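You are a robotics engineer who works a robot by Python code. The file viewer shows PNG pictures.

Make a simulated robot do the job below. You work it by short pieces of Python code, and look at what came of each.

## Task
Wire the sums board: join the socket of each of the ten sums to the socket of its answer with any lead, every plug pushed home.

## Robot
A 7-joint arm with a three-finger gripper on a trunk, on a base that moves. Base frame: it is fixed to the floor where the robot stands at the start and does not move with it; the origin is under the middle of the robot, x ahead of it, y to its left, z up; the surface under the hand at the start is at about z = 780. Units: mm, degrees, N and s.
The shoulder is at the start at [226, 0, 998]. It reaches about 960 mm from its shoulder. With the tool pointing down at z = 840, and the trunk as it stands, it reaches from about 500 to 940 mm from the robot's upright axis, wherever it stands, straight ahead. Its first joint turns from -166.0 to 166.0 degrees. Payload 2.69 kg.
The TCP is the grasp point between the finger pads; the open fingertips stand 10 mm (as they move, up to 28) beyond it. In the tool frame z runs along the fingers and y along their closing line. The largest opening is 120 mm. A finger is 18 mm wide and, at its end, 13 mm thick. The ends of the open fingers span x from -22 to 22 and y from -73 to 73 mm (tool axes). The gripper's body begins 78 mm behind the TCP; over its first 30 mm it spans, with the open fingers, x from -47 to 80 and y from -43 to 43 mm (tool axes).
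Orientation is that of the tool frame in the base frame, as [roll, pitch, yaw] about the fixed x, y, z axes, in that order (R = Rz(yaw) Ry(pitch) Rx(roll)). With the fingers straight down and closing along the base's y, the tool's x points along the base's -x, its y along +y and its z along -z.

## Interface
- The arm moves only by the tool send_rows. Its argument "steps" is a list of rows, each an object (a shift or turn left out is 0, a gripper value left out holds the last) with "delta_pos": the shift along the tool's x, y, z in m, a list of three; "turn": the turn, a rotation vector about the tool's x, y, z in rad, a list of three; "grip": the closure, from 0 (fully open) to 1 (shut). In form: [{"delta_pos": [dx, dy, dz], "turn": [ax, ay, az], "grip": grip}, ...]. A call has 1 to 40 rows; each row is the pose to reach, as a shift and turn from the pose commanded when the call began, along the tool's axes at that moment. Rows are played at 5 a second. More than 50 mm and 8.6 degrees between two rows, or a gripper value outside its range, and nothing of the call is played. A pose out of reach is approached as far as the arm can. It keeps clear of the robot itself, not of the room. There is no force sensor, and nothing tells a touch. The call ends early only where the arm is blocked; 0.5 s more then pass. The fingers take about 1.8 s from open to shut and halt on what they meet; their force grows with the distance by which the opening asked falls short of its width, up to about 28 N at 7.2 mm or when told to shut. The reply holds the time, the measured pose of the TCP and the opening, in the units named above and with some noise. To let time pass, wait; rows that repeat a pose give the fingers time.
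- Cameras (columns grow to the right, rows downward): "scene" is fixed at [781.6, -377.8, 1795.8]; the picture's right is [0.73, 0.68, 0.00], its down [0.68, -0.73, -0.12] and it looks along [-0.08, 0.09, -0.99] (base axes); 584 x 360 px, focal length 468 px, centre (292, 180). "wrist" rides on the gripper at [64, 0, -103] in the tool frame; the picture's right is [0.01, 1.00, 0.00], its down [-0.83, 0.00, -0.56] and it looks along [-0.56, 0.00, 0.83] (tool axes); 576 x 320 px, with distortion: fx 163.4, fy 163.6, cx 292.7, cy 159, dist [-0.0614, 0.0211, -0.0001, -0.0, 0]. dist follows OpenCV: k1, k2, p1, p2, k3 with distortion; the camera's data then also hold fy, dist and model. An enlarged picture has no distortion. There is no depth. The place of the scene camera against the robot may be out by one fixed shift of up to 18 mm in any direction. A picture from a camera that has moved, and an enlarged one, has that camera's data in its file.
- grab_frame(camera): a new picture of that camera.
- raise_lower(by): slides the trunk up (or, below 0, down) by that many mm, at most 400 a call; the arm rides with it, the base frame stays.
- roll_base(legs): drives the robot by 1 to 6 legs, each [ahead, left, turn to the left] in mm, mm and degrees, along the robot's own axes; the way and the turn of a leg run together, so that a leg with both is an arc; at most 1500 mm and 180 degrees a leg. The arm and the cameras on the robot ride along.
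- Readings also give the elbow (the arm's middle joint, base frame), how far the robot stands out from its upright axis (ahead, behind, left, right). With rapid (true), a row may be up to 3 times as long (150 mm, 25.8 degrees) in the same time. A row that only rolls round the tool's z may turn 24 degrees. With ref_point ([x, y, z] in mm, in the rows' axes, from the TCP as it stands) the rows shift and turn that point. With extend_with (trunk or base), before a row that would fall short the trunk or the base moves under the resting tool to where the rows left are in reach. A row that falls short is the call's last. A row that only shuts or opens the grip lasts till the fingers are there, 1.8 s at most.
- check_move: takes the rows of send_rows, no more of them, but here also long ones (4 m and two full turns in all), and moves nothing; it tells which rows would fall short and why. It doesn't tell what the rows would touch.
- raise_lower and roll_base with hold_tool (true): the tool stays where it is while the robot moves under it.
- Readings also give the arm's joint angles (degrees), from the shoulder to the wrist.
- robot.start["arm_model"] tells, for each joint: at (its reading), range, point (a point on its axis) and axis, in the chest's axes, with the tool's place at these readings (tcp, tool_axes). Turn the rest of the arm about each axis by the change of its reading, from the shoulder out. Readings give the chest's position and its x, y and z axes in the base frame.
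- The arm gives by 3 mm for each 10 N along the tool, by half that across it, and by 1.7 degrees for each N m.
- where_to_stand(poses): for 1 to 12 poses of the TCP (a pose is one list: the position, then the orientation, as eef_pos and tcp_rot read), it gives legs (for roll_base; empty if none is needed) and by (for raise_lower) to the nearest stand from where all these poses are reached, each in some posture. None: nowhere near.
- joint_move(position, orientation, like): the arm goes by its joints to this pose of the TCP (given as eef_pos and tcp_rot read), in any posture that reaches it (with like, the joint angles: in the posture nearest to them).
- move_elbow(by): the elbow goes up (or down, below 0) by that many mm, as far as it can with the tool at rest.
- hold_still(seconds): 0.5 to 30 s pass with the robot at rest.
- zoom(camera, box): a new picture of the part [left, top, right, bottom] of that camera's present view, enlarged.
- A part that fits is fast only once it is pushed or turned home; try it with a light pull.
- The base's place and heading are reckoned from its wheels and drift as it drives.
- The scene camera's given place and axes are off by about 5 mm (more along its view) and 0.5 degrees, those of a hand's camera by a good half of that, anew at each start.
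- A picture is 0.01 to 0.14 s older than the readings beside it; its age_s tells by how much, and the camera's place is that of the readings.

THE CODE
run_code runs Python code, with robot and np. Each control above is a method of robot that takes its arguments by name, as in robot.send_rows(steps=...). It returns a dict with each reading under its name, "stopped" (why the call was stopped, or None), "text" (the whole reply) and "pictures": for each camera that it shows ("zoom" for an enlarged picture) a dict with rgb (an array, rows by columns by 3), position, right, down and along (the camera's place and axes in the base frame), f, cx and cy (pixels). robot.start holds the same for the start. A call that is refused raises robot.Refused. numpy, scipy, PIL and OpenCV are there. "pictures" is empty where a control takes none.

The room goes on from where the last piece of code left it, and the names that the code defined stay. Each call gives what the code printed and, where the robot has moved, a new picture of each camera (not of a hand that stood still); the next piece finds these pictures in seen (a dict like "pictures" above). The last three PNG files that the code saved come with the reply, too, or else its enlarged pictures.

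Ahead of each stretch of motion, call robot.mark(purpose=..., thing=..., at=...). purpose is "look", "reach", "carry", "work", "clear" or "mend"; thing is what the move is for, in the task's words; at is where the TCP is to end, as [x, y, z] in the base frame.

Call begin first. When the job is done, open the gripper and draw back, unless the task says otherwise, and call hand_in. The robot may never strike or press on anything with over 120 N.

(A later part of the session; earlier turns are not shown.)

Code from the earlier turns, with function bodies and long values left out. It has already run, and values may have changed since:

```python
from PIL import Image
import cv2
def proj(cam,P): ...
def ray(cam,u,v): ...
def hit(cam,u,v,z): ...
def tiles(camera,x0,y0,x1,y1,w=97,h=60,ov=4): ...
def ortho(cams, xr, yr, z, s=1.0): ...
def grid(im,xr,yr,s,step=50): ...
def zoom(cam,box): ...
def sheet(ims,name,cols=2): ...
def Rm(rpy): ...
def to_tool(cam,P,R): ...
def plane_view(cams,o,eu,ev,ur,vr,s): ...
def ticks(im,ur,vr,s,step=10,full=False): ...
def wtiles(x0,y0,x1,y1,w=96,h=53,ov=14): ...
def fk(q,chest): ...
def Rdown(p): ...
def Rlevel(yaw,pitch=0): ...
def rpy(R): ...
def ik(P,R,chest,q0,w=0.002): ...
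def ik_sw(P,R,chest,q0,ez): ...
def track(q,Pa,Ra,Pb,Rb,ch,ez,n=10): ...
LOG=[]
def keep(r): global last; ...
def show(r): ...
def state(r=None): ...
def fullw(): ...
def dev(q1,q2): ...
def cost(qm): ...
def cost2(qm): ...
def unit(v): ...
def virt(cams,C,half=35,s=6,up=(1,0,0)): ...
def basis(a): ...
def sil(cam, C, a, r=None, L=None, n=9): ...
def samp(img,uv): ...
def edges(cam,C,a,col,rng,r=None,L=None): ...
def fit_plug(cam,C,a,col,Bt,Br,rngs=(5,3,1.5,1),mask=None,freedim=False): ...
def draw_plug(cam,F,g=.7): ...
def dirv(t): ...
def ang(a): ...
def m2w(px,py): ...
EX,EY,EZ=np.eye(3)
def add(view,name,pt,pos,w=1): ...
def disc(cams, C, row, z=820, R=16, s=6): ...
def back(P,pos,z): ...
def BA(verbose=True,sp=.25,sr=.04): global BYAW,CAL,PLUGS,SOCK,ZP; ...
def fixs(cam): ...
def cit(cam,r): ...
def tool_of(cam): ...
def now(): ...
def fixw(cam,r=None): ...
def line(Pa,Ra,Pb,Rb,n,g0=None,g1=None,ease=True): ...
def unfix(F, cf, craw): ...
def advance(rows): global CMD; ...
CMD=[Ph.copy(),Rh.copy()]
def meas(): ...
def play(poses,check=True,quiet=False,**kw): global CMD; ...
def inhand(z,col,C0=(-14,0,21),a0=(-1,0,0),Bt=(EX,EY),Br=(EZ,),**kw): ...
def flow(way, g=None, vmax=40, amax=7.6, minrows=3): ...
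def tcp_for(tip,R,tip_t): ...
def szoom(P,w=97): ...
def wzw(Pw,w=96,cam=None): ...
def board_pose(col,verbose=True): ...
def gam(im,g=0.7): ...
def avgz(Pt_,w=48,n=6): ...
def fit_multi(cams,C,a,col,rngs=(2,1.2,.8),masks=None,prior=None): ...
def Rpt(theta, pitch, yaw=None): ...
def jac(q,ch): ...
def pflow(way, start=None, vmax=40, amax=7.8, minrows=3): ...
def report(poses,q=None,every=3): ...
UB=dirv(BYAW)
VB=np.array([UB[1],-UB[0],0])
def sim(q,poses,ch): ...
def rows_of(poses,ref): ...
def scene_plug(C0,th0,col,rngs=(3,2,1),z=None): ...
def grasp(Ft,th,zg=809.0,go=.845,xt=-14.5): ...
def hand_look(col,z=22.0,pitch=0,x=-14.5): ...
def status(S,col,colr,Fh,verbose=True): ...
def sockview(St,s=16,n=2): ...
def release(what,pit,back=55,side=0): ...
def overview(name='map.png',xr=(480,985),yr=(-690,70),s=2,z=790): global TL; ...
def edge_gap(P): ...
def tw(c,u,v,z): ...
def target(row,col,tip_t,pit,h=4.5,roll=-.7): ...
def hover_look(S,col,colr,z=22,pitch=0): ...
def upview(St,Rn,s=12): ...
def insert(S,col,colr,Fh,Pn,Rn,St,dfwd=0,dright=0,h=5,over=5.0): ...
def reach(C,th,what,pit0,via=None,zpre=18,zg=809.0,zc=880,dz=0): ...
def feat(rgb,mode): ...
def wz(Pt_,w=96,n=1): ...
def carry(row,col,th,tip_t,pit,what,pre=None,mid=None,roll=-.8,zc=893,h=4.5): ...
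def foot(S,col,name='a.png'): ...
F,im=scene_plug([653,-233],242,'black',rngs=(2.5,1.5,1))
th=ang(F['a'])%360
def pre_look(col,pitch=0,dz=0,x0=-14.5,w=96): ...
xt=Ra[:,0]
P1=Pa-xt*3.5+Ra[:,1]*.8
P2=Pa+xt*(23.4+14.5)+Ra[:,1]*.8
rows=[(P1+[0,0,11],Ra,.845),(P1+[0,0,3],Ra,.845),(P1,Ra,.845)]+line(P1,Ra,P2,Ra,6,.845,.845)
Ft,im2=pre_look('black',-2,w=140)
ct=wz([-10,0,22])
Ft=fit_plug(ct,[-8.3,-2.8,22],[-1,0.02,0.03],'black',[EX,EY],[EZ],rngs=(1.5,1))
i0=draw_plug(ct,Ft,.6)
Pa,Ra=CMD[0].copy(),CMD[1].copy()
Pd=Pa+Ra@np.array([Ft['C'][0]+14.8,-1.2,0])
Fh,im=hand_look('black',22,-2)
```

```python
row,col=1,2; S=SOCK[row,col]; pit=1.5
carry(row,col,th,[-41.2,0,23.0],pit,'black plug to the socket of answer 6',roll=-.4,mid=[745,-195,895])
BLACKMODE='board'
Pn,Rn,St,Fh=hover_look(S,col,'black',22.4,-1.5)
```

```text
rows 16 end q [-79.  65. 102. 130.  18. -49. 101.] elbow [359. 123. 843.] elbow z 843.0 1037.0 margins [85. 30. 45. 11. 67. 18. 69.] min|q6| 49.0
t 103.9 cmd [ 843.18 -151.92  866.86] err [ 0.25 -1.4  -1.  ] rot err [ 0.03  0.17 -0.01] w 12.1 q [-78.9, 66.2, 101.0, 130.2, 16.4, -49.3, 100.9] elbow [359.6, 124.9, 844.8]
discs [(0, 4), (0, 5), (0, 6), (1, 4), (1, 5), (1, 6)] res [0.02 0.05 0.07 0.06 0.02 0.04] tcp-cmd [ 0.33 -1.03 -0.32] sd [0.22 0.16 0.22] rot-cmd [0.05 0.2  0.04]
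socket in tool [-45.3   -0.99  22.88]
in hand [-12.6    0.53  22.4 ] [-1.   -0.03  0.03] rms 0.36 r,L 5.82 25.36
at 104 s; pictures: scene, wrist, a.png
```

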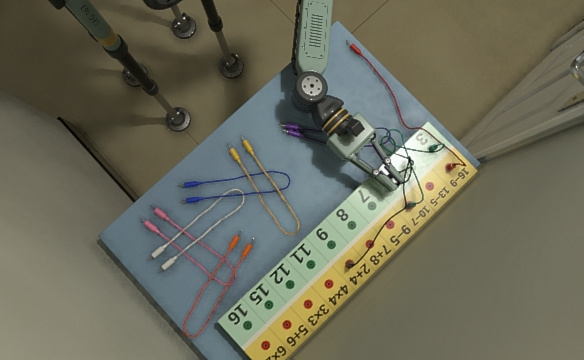

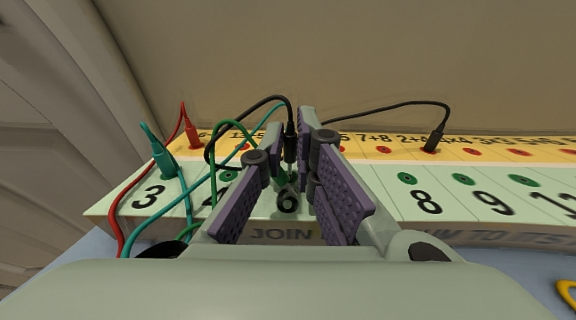

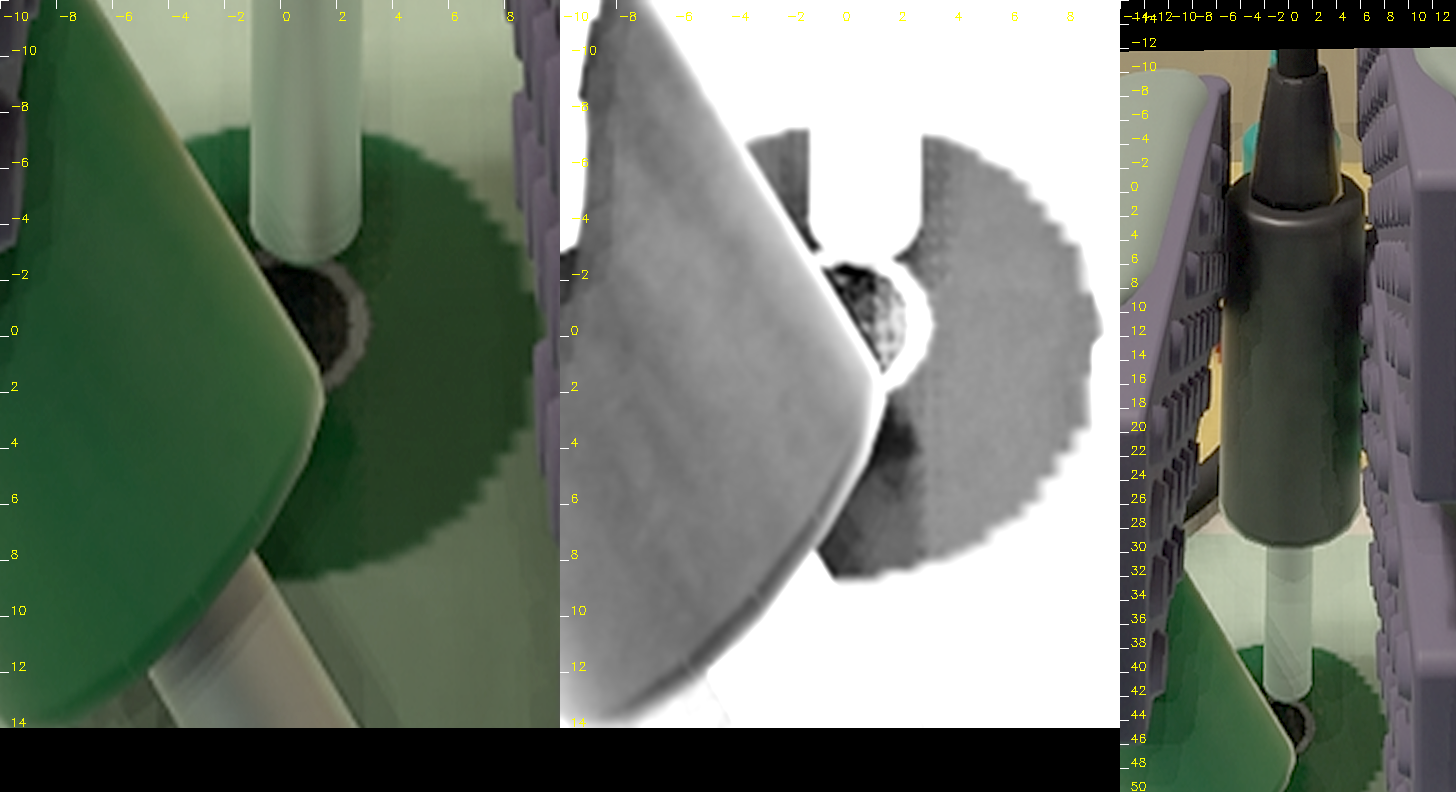

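```python
a=zoom('wrist',[180,85,340,215]); b=szoom([850,-130,830],110); c=zoom('wrist',[245,140,315,205]); d=szoom([760,-130,800],170)
sheet([gam(x['rgb'],.6) for x in (a,b,c,d)],'a.png')
im=Image.open('a.png'); im.resize((int(im.width*1.4),int(im.height*1.4)),Image.BICUBIC).save('a.png')
```

```text
at 104 s; pictures: a.png
```

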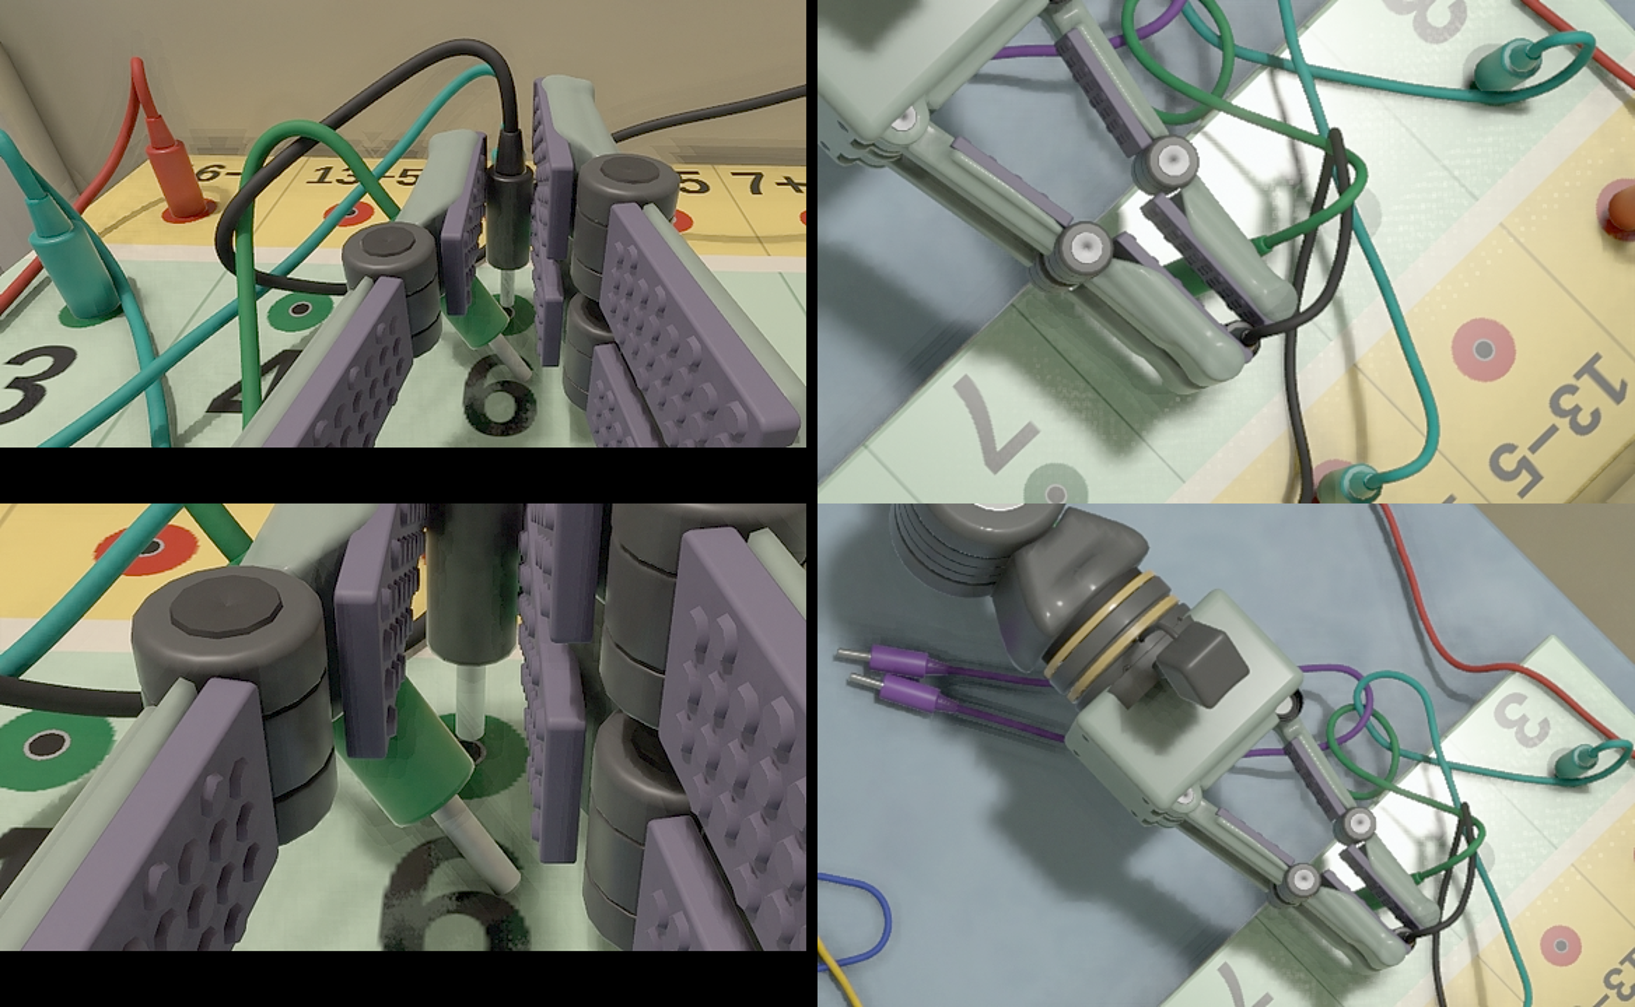

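```python
def wcam(z,Pn,Rn):
    P,R=tool_of(z); t=to_tool(fixw(z),P,R); c=dict(t); c['position']=Pn+Rn@t['position']
    for k in('right','down','along'): c[k]=Rn@t[k]
    return c
def tri(obs):
    A=np.zeros((3,3)); b_=np.zeros(3)
    for cam,u,v in obs:
        d=ray(cam,u,v); M=np.eye(3)-np.outer(d,d); A+=M; b_+=M@cam['position']
    X=np.linalg.solve(A,b_); return X,[round(float(np.linalg.norm(np.cross(X-cam['position'],ray(cam,u,v)))),1) for cam,u,v in obs]
ca=wcam(a,Pn,Rn); cc=wcam(c,Pn,Rn); cb=fixs(b); cd=fixs(d)
print('pin tip',hit(cc,508/1.4,(885-504)/1.4,822))
print('arch top',tri([(ca,305/1.4,127/1.4),(cb,(1360-818)/1.4,180/1.4)]))
print('black apex',tri([(ca,226/1.4,235/1.4),(cb,(1333-818)/1.4,133/1.4)]))
for z_ in (840,850,860): print('cone end',hit(cb,(1264-818)/1.4,243/1.4,z_))
for z_ in (826,832): print('shoulder',hit(cc,436/1.4,(805-504)/1.4,z_))
print(S)
```

```text
pin tip [ 839.55 -158.11  822.  ]
arch top (array([ 859.72, -107.29,  880.29]), [3.3, 3.3])
black apex (array([846.76, -93.47, 860.91]), [0.2, 0.2])
cone end [ 854.78 -123.33  840.  ]
cone end [ 854.02 -126.07  850.  ]
cone end [ 853.26 -128.8   860.  ]
shoulder [ 849.56 -149.51  826.  ]
shoulder [ 843.38 -149.51  832.  ]
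[ 865.04 -153.51  820.57]
at 104 s; pictures: none, as the robot has not moved
```

```python
Pa,Ra=CMD[0].copy(),CMD[1].copy()
robot.mark(purpose='mend',thing='green plug that hangs in the way of the socket of answer 6',at=(Pa+[-45,38,0]).tolist())
rows=flow([(Pa+[-17,-2,-1.5],Ra),(Pa+[-32,6,-2],Ra),(Pa+[-42,22,-2],Ra),(Pa+[-45,40,-2],Ra)],1.0,vmax=12)
play(rows)
a=zoom('wrist',[180,85,340,215]); b=szoom([820,-110,830],130)
sheet([gam(x['rgb'],.6) for x in (a,b)],'a.png')
im=Image.open('a.png'); im.resize((int(im.width*1.4),int(im.height*1.4)),Image.BICUBIC).save('a.png')
```

```text
t 105.9 cmd [ 798.18 -111.92  864.86] err [-0.19 -0.17 -0.79] rot err [0.09 0.15 0.1 ] w 12.1 q [-91.1, 68.5, 105.3, 136.2, 17.5, -43.9, 99.4] elbow [291.4, 142.0, 851.3]
at 106 s; pictures: scene, wrist, a.png
```

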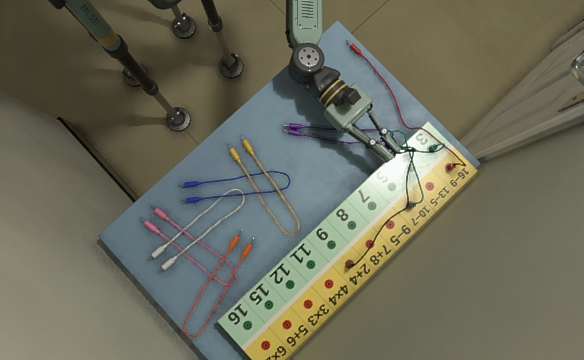

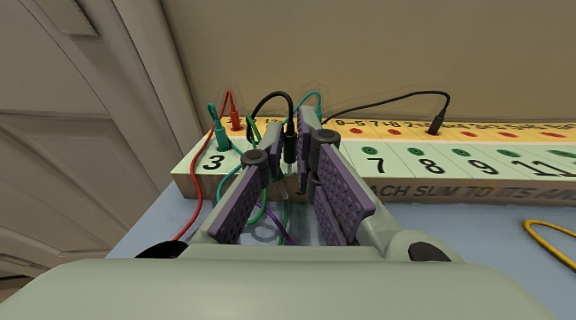

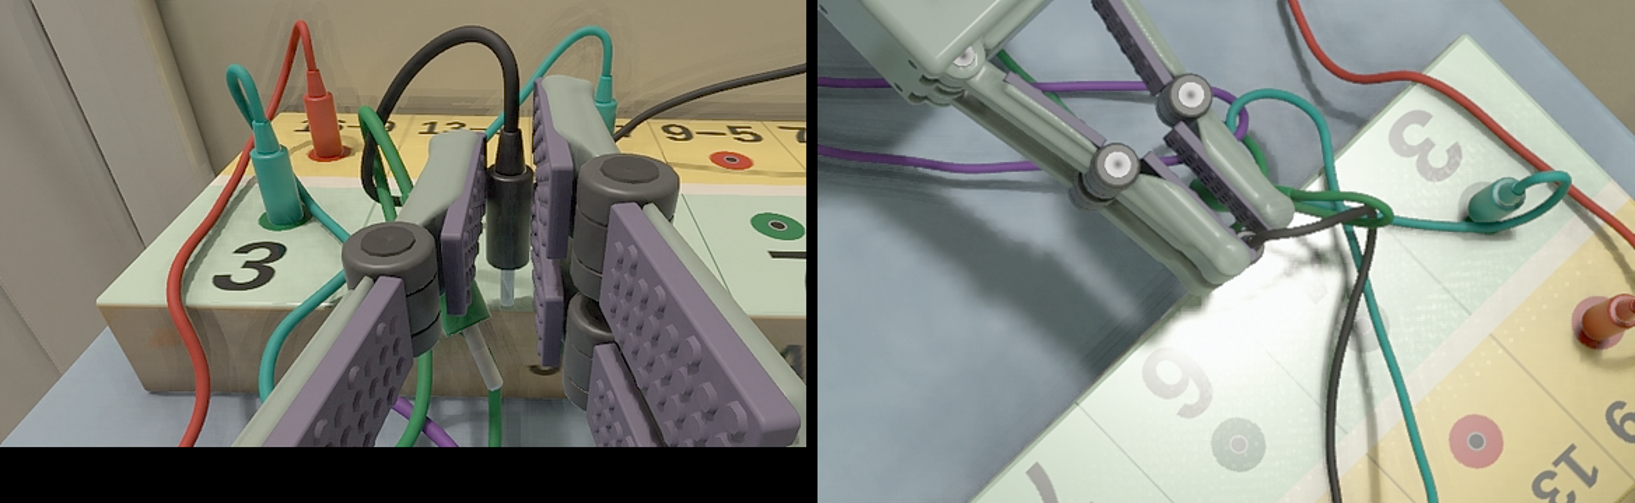

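```python
P1,Ra=CMD[0].copy(),CMD[1].copy()
Pt=Pa+VB*-0.6+[0,0,.3]
robot.mark(purpose='carry',thing='black plug to the socket of answer 6',at=(Pt-[0,0,20]).tolist())
rows=flow([(P1+[4,-28,0],Ra),(P1+[20,-43,0.5],Ra),(Pt,Ra)],1.0,vmax=14)
play(rows)
Pn,Rn,St,Fh=hover_look(S,col,'black',22.4,-1.5)
a=zoom('wrist',[180,85,340,215]); b=szoom([840,-120,830],130)
sheet([gam(x['rgb'],.6) for x in (a,b)],'b.png')
im=Image.open('b.png'); im.resize((int(im.width*1.4),int(im.height*1.4)),Image.BICUBIC).save('b.png')
```

```text
t 108.0 cmd [ 843.21 -151.32  867.16] err [ 0.11 -0.6  -0.18] rot err [0.06 0.27 0.08] w 12.1 q [-79.1, 66.3, 100.6, 130.2, 16.0, -49.1, 101.2] elbow [361.3, 124.1, 842.3]
discs [(0, 0), (0, 4), (0, 6), (1, 2), (1, 4), (1, 5), (1, 6)] res [0.05 0.05 0.04 0.06 0.04 0.03 0.02] tcp-cmd [0.15 0.13 0.55] sd [0.11 0.11 0.14] rot-cmd [0.09 0.26 0.11]
socket in tool [-46.45   0.81  23.22]
in hand [-12.57   0.57  22.4 ] [-1.   -0.03  0.03] rms 0.36 r,L 5.84 25.38
at 108 s; pictures: scene, wrist, a.png, b.png
```

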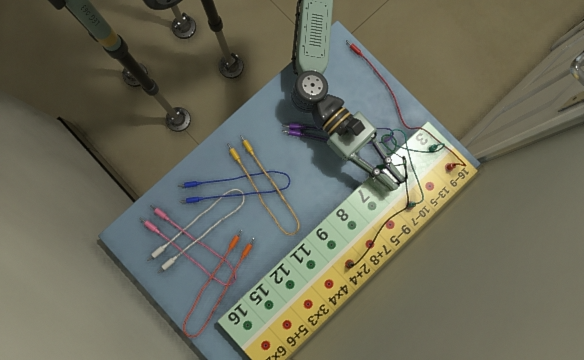

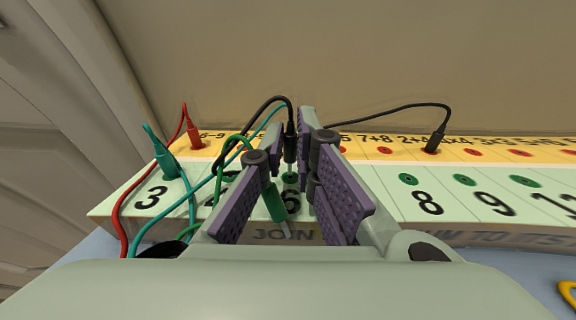

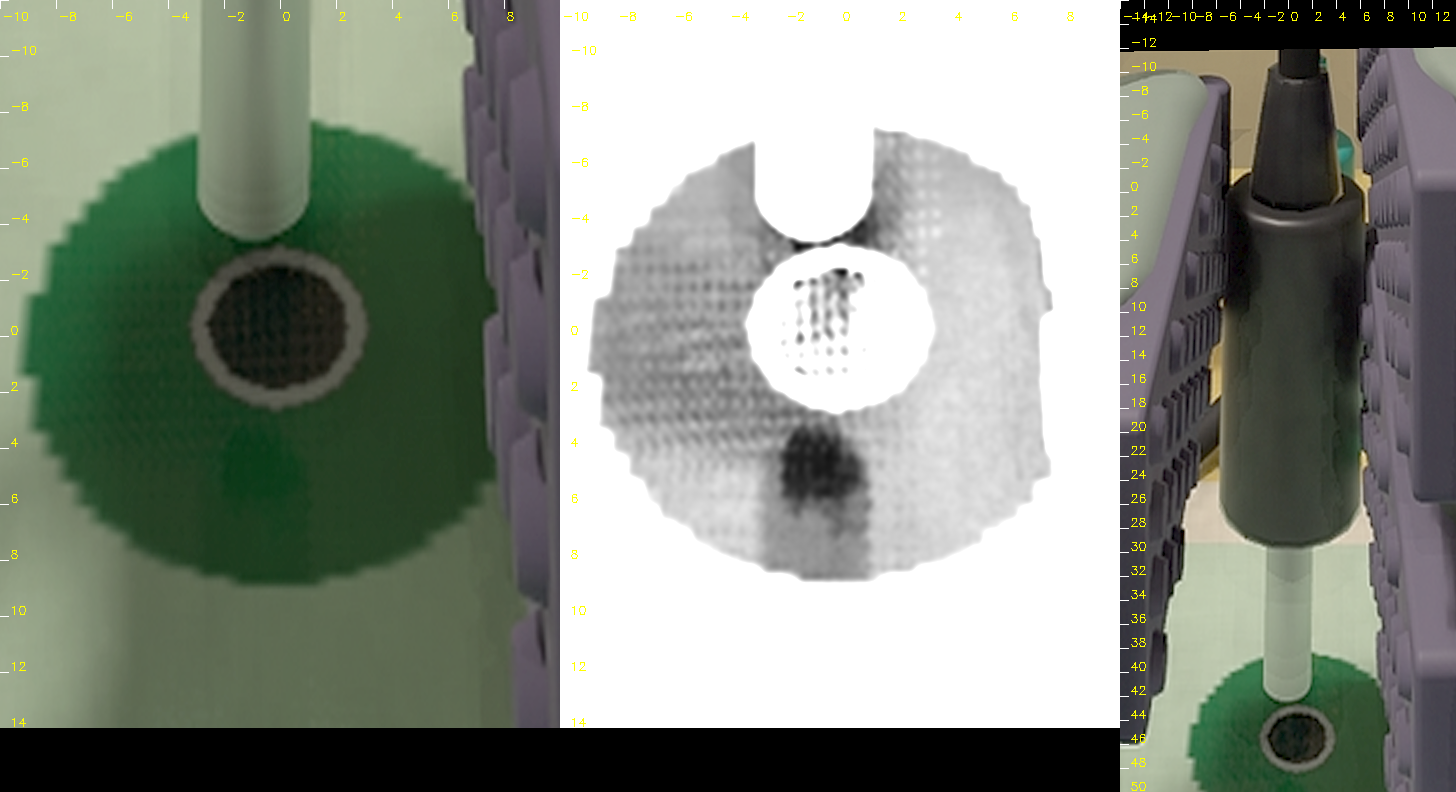

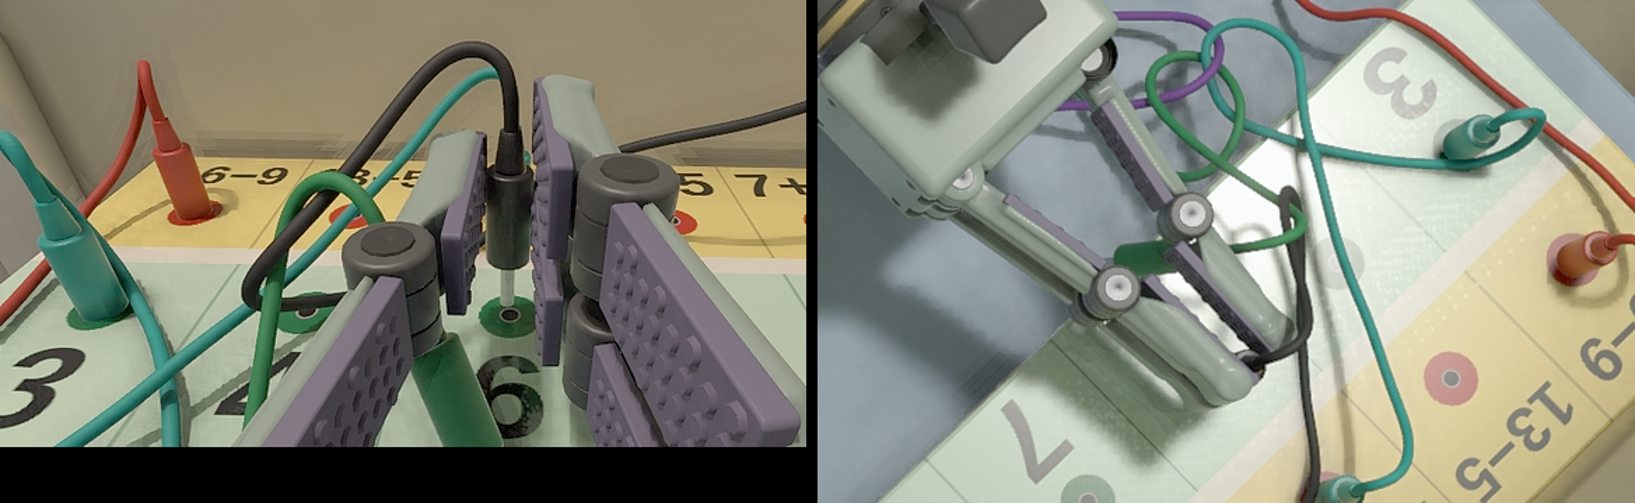

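```python
ok=insert(S,col,'black',Fh,Pn,Rn,St,dfwd=0,dright=.9,h=4.8); print(ok)
foot(S,col,'b.png');
```

```text
travel 21.1
  socket in tool [-41.45   1.44  22.19] plug [-12.5    0.71  22.4 ] gap 16.55 lag [0.82 1.3  5.19] n 7
NOT ENTERED?
False
flush shoulder expected at 5.23
at 109 s; pictures: scene, wrist, a.png, b.png
```

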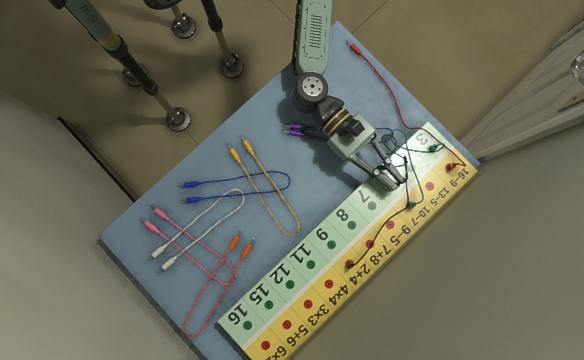

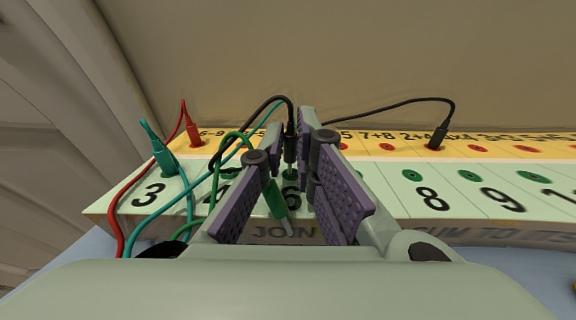

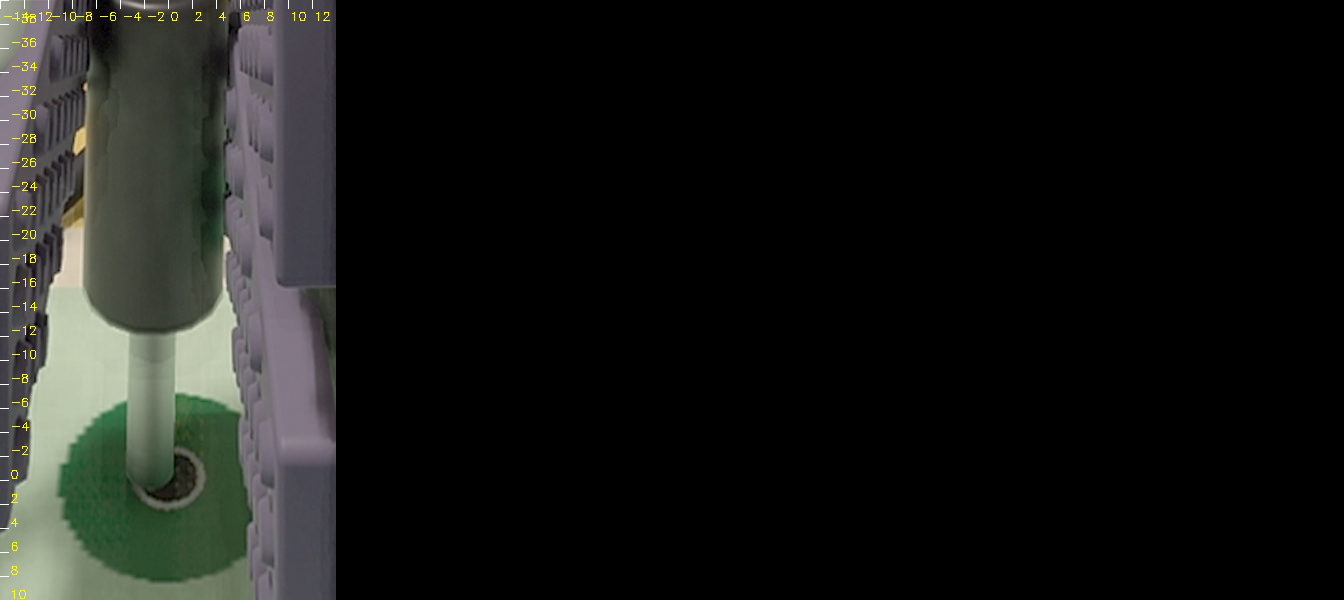

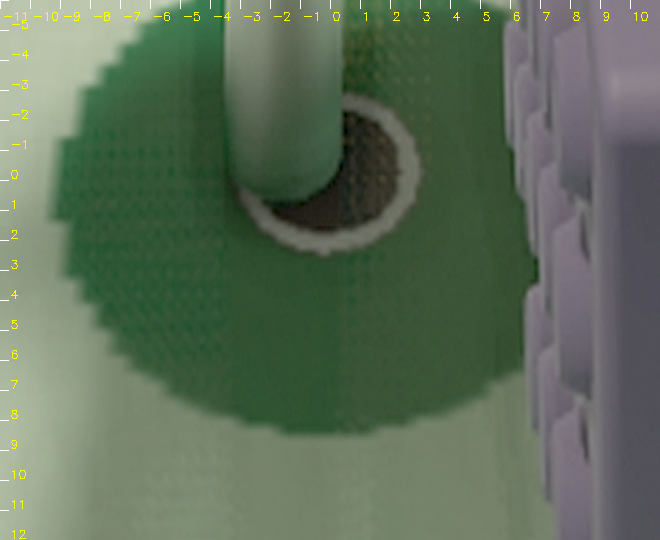

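```python
Pa,Ra=CMD[0].copy(),CMD[1].copy()
robot.mark(purpose='mend',thing='line the black plug up with the socket of answer 6',at=(Pa+[0,0,7]).tolist())
B=Pa+VB*.7-UB*.3
play([(Pa+[0,0,6.5],Ra,1),(B+[0,0,10],Ra,1),(B+[0,0,8.2],Ra,1)])
Pn,Rn,St,Fh=hover_look(S,col,'black',22.4,-1.5)
```

```text
t 110.2 cmd [ 842.82 -152.9   865.56] err [-0.18 -0.76 -0.17] rot err [-0.    0.15  0.03] w 12.1 q [-78.9, 66.1, 100.8, 130.3, 16.3, -49.4, 101.1] elbow [360.3, 127.0, 840.4]
discs [(0, 0), (0, 4), (0, 6), (1, 2), (1, 4), (1, 5), (1, 6)] res [0.05 0.1  0.08 0.08 0.07 0.03 0.02] tcp-cmd [ 0.3  -0.57  0.71] sd [0.11 0.12 0.14] rot-cmd [0.07 0.18 0.1 ]
socket in tool [-45.03  -1.5   23.22]
in hand [-12.61   0.5   22.4 ] [-1.   -0.02  0.03] rms 0.34 r,L 5.88 25.37
at 110 s; pictures: scene, wrist, a.png
```

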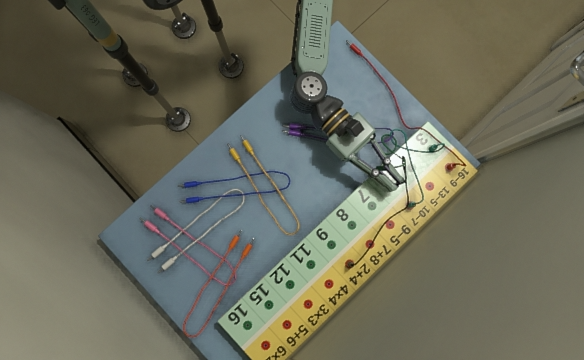

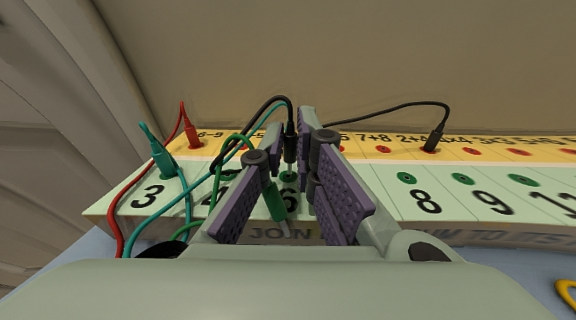

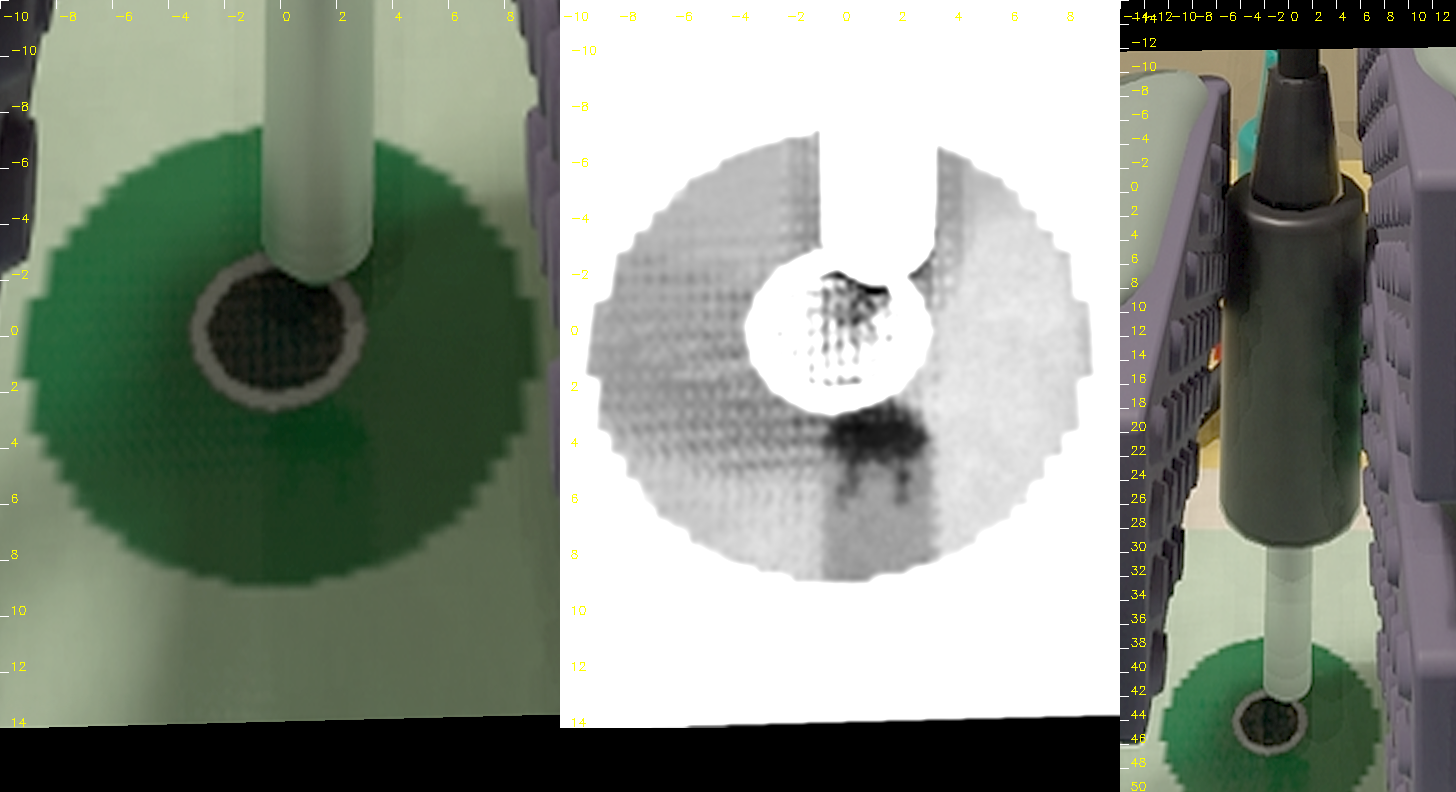

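```python
Pa,Ra=CMD[0].copy(),CMD[1].copy()
B=Pa-VB*1.35
play([(B-[0,0,.8],Ra,1),(B-[0,0,1.8],Ra,1)])
Pn,Rn,St,Fh=hover_look(S,col,'black',22.4,-1.5)
```

```text
t 110.9 cmd [ 842.9  -151.56  863.76] err [-0.11 -0.67  0.12] rot err [-0.04  0.16  0.15] w 12.1 q [-79.2, 66.0, 101.1, 130.1, 16.6, -49.0, 101.0] elbow [358.3, 121.5, 839.0]
discs [(0, 0), (0, 4), (0, 5), (0, 6), (1, 2), (1, 4), (1, 5), (1, 6)] res [0.02 0.05 0.02 0.03 0.06 0.04 0.01 0.01] tcp-cmd [0.31 0.04 0.64] sd [0.11 0.11 0.13] rot-cmd [0.08 0.17 0.16]
socket in tool [-43.17   0.51  23.17]
in hand [-12.5    0.58  22.4 ] [-1.   -0.03  0.03] rms 0.37 r,L 5.81 25.51
at 111 s; pictures: scene, wrist, a.png
```

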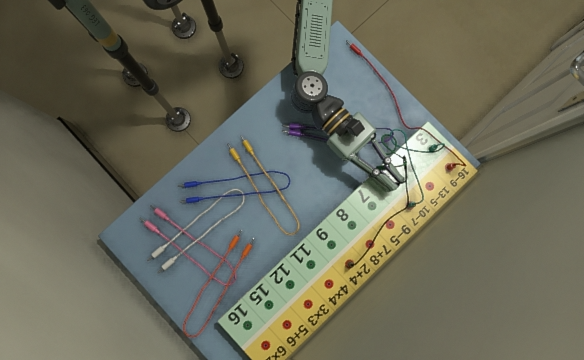

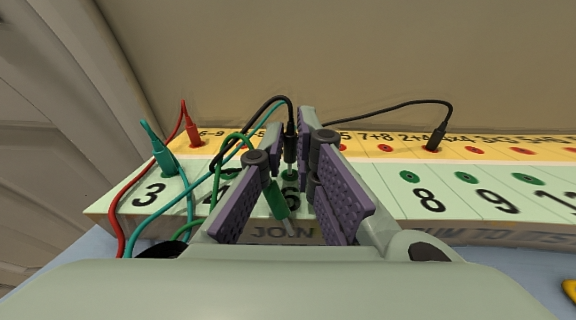

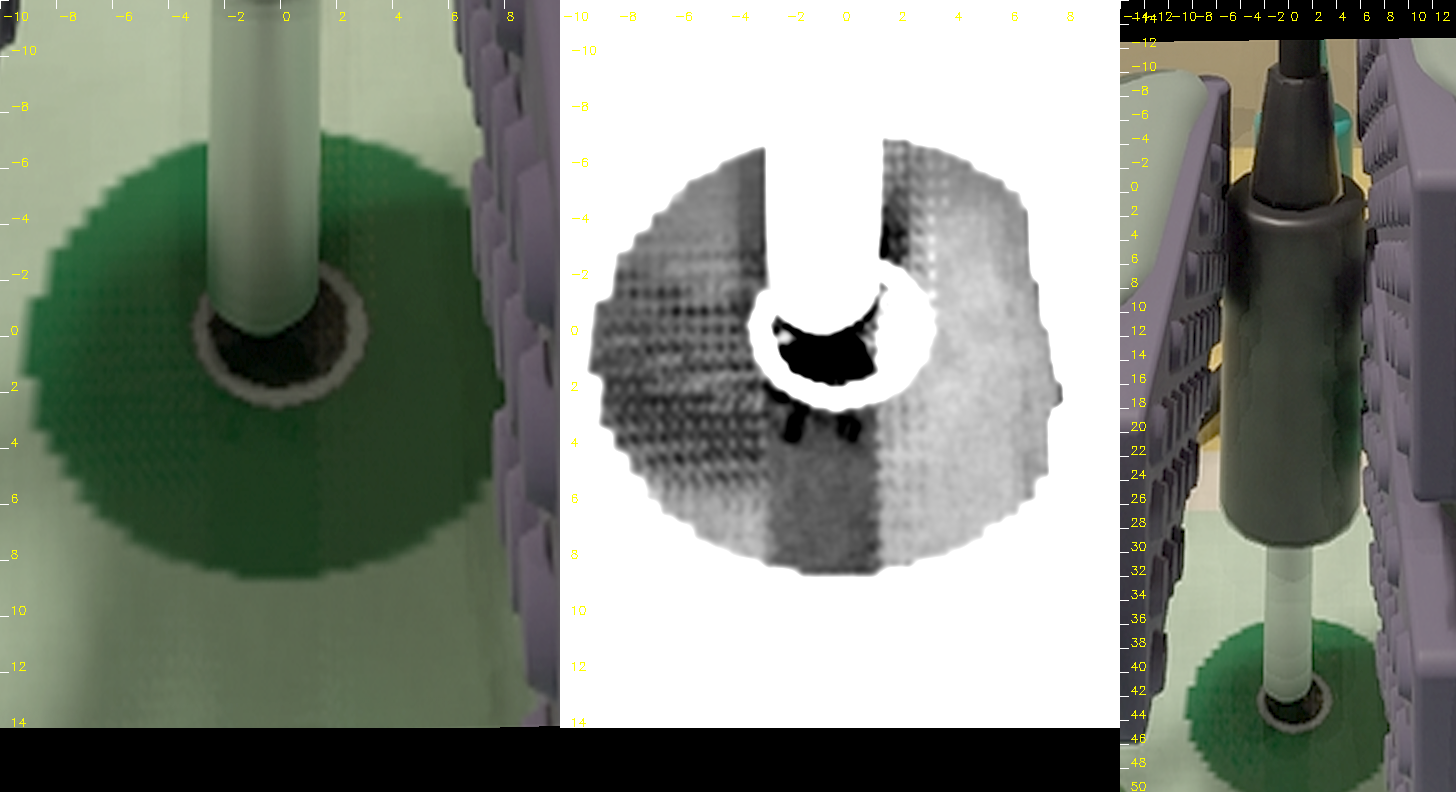

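```python
for k in range(3):
    r=keep(robot.hold_still(seconds=.5)); Pn,Rn,_=board_pose(col,verbose=False); print(r['time_s'],Rn.T@(S-Pn),Pn-CMD[0],r['chest position'])
```

```text
111.4 [-43.01   0.11  23.14] [ 0.33 -0.34  0.49] [166.3, -190.2, 991.2]
111.9 [-43.05   0.13  23.14] [ 0.32 -0.32  0.52] [166.3, -190.2, 991.2]
112.4 [-43.02   0.12  23.13] [ 0.33 -0.33  0.49] [166.3, -190.2, 991.2]
at 112 s; pictures: scene, wrist, 1276_zoom.png, 1277_zoom.png, 1278_zoom.png
```

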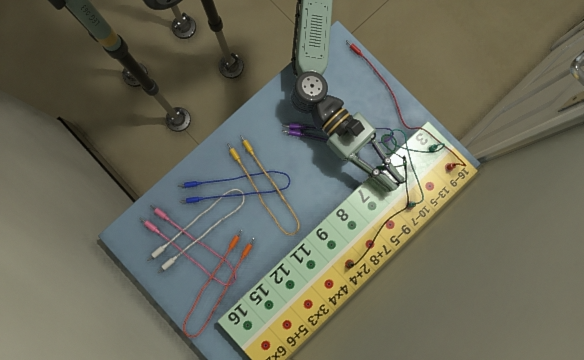

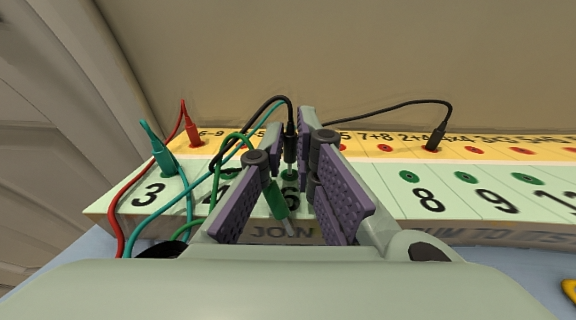

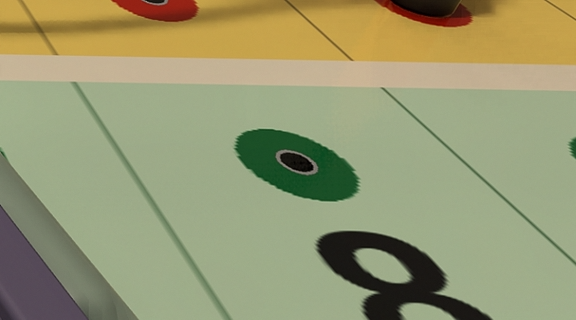

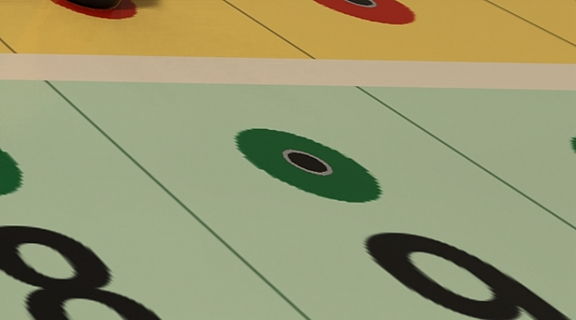

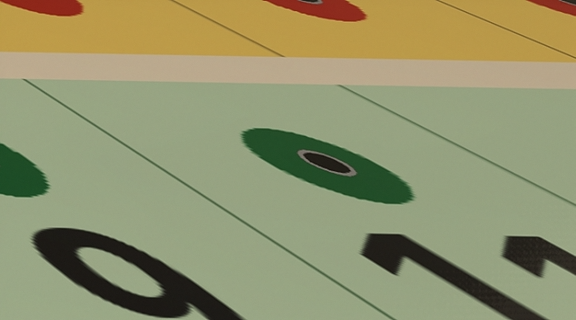

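```python
def insert(S,col,colr,Fh,Pn,Rn,St,dfwd=0,dright=0,h=5,over=5.0):
    Pa,Ra=CMD[0].copy(),CMD[1].copy(); bias=Pn[2]-Pa[2]
    sh=Pn+Rn@(Fh['C']+Fh['a']*12.8); travel=sh[2]-S[2]; B=Pa+UB*dfwd+VB*dright; print('travel',round(travel,1))
    robot.mark(purpose='work',thing=f'push the {colr} plug home',at=(B-[0,0,travel]).tolist())
    e=max(h-1.2,.3); n=1 if np.hypot(dfwd,dright)<.35 else 3
    rows=[(B-[0,0,e*(i+1)/n],Ra,1) for i in range(n)]+[(B-[0,0,h+1],Ra,1),(B-[0,0,h+4.5],Ra,1)]
    play(rows,quiet=True)
    Pn,Rn,St2,F,gap=status(S,col,colr,Fh); ims=[upview(St2,Rn)]
    if Pn[2]-CMD[0][2]-bias>3.0 or abs(F['C'][0]-Fh['C'][0])>2.5:
        print('NOT ENTERED?'); sheet(ims,'a.png',4); return False
    play(line(CMD[0],Ra,B-[0,0,travel+over],Ra,5,1,1),quiet=True)
    Pn,Rn,St2,F,gap=status(S,col,colr,Fh); ims.append(upview(St2,Rn))
    if gap>1.5:
        play(line(CMD[0],Ra,CMD[0]-[0,0,2.0],Ra,2,1,1),quiet=True)
        Pn,Rn,St2,F,gap=status(S,col,colr,Fh); ims.append(upview(St2,Rn))
    if gap>1.5: print('NOT HOME'); sheet(ims,'a.png',4); return False
    Pp=CMD[0].copy(); Pp[2]=Pn[2]-bias+1.4
    play(line(CMD[0],Ra,Pp,Ra,2,1,1),quiet=True)
    Pn,Rn,St3,F,gap=status(S,col,colr,Fh); ims.append(upview(St3,Rn)); ims.append(cv2.resize(foot(S,col,None),None,fx=.8,fy=.8)); 
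    Hh=max(i.shape[0] for i in ims); Image.fromarray(np.hstack([np.pad(x,((0,Hh-x.shape[0]),(0,0),(0,0))) for x in ims])).save('a.png')
    print('t',last['time_s'],'elbow',last['elbow'])
    return abs(St3[0]-St2[0])<.5
St=Rn.T@(S-Pn)
ok=insert(S,col,'black',Fh,Pn,Rn,St,dfwd=-.15,dright=.15,h=1.3); print(ok)
```

```text
travel 17.7
  socket in tool [-41.2    1.12  22.82] plug [-12.54   0.66  22.4 ] gap 16.26 lag [0.57 0.59 4.35] n 6
NOT ENTERED?
False
at 113 s; pictures: scene, wrist, a.png
```

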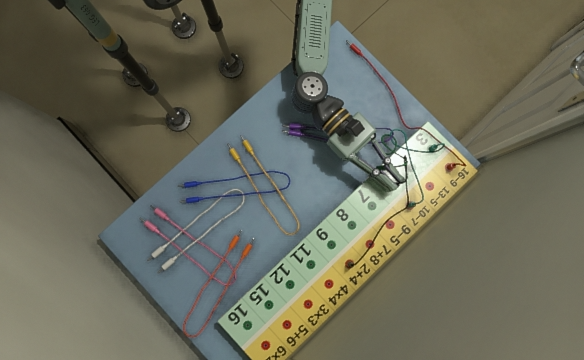

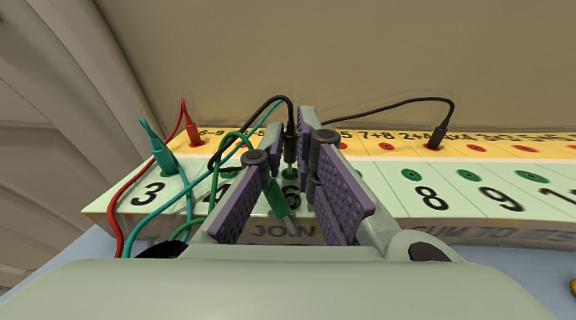

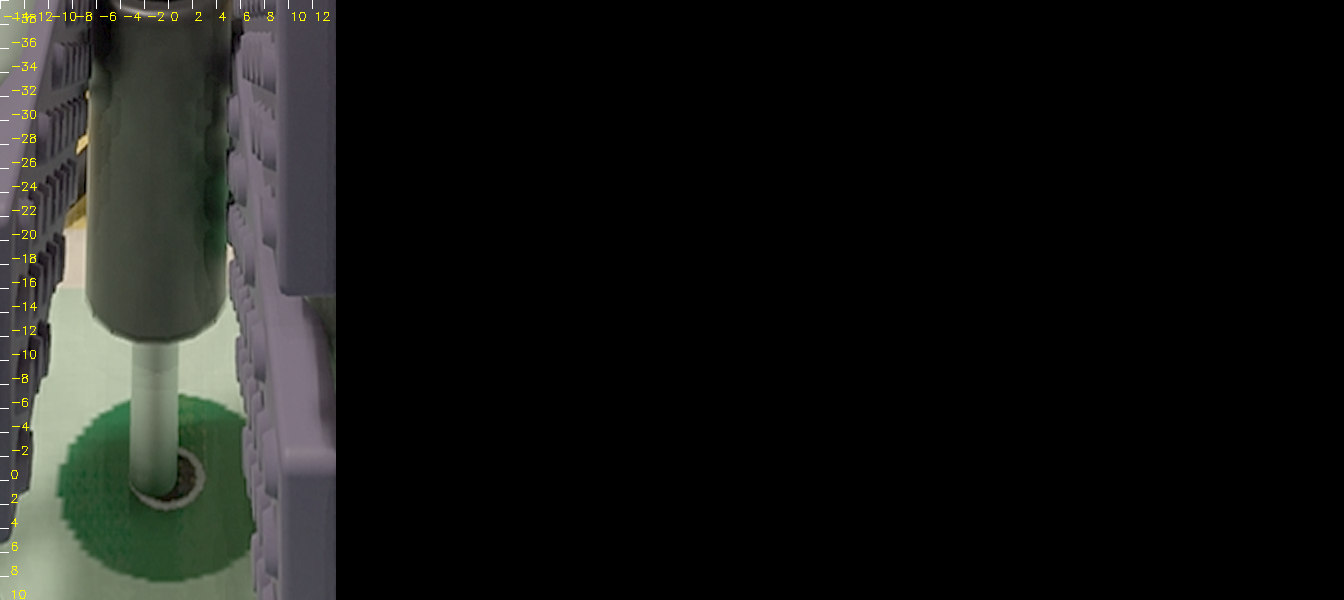

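```python
Pn,Rn,St,Fh2=hover_look(S,col,'black',22.4,-1.5)
a=zoom('wrist',[200,110,380,250]); b=szoom([760,-150,830],190)
sheet([gam(x['rgb'],.6) for x in (a,b)],'b.png')
im=Image.open('b.png'); im.resize((int(im.width*1.4),int(im.height*1.4)),Image.BICUBIC).save('b.png')
for L_ in LOG[-9:]: print(L_['time_s'],L_['eef_pos'],L_['joint angles'],L_['chest position'],L_['width'])
```

```text
discs [(0, 0), (0, 4), (0, 6), (1, 2), (1, 4), (1, 5), (1, 6)] res [0.07 0.01 0.05 0.11 0.04 0.04 0.04] tcp-cmd [0.69 0.57 4.18] sd [0.11 0.11 0.14] rot-cmd [ 0.3  -0.13  0.09]
socket in tool [-41.03   1.07  22.71]
in hand [-12.54   0.7   22.4 ] [-1.   -0.04  0.03] rms 0.28 r,L 5.82 26.03
105.9 [798.1, -111.0, 864.1] [-91.1, 68.5, 105.3, 136.2, 17.5, -43.9, 99.4] [165.6, -189.5, 993.7] 12.1
108.0 [843.8, -150.2, 867.5] [-79.1, 66.3, 100.6, 130.2, 16.0, -49.1, 101.2] [166.3, -190.2, 991.2] 12.1
109.3 [843.7, -151.9, 861.6] [-79.2, 65.6, 101.4, 129.7, 17.4, -48.6, 101.1] [165.9, -190.0, 991.5] 12.1
110.2 [842.3, -153.7, 865.5] [-78.9, 66.1, 100.8, 130.3, 16.3, -49.4, 101.1] [166.3, -190.2, 991.2] 12.1
110.9 [842.6, -151.3, 864.0] [-79.2, 66.0, 101.1, 130.1, 16.6, -49.0, 101.0] [166.3, -190.2, 991.2] 12.1
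111.4 [842.6, -151.6, 863.9] [-79.1, 66.0, 101.1, 130.1, 16.6, -49.1, 101.0] [166.3, -190.2, 991.2] 12.1
111.9 [842.5, -151.6, 863.9] [-79.1, 66.0, 101.1, 130.1, 16.6, -49.1, 101.0] [166.3, -190.2, 991.2] 12.1
112.4 [842.6, -151.6, 863.9] [-79.1, 66.0, 101.1, 130.1, 16.6, -49.1, 101.0] [166.3, -190.2, 991.2] 12.1
113.3 [843.4, -152.1, 861.1] [-79.3, 65.6, 101.5, 129.8, 17.5, -48.5, 100.9] [165.9, -190.1, 991.5] 12.1
at 113 s; pictures: a.png, b.png
```

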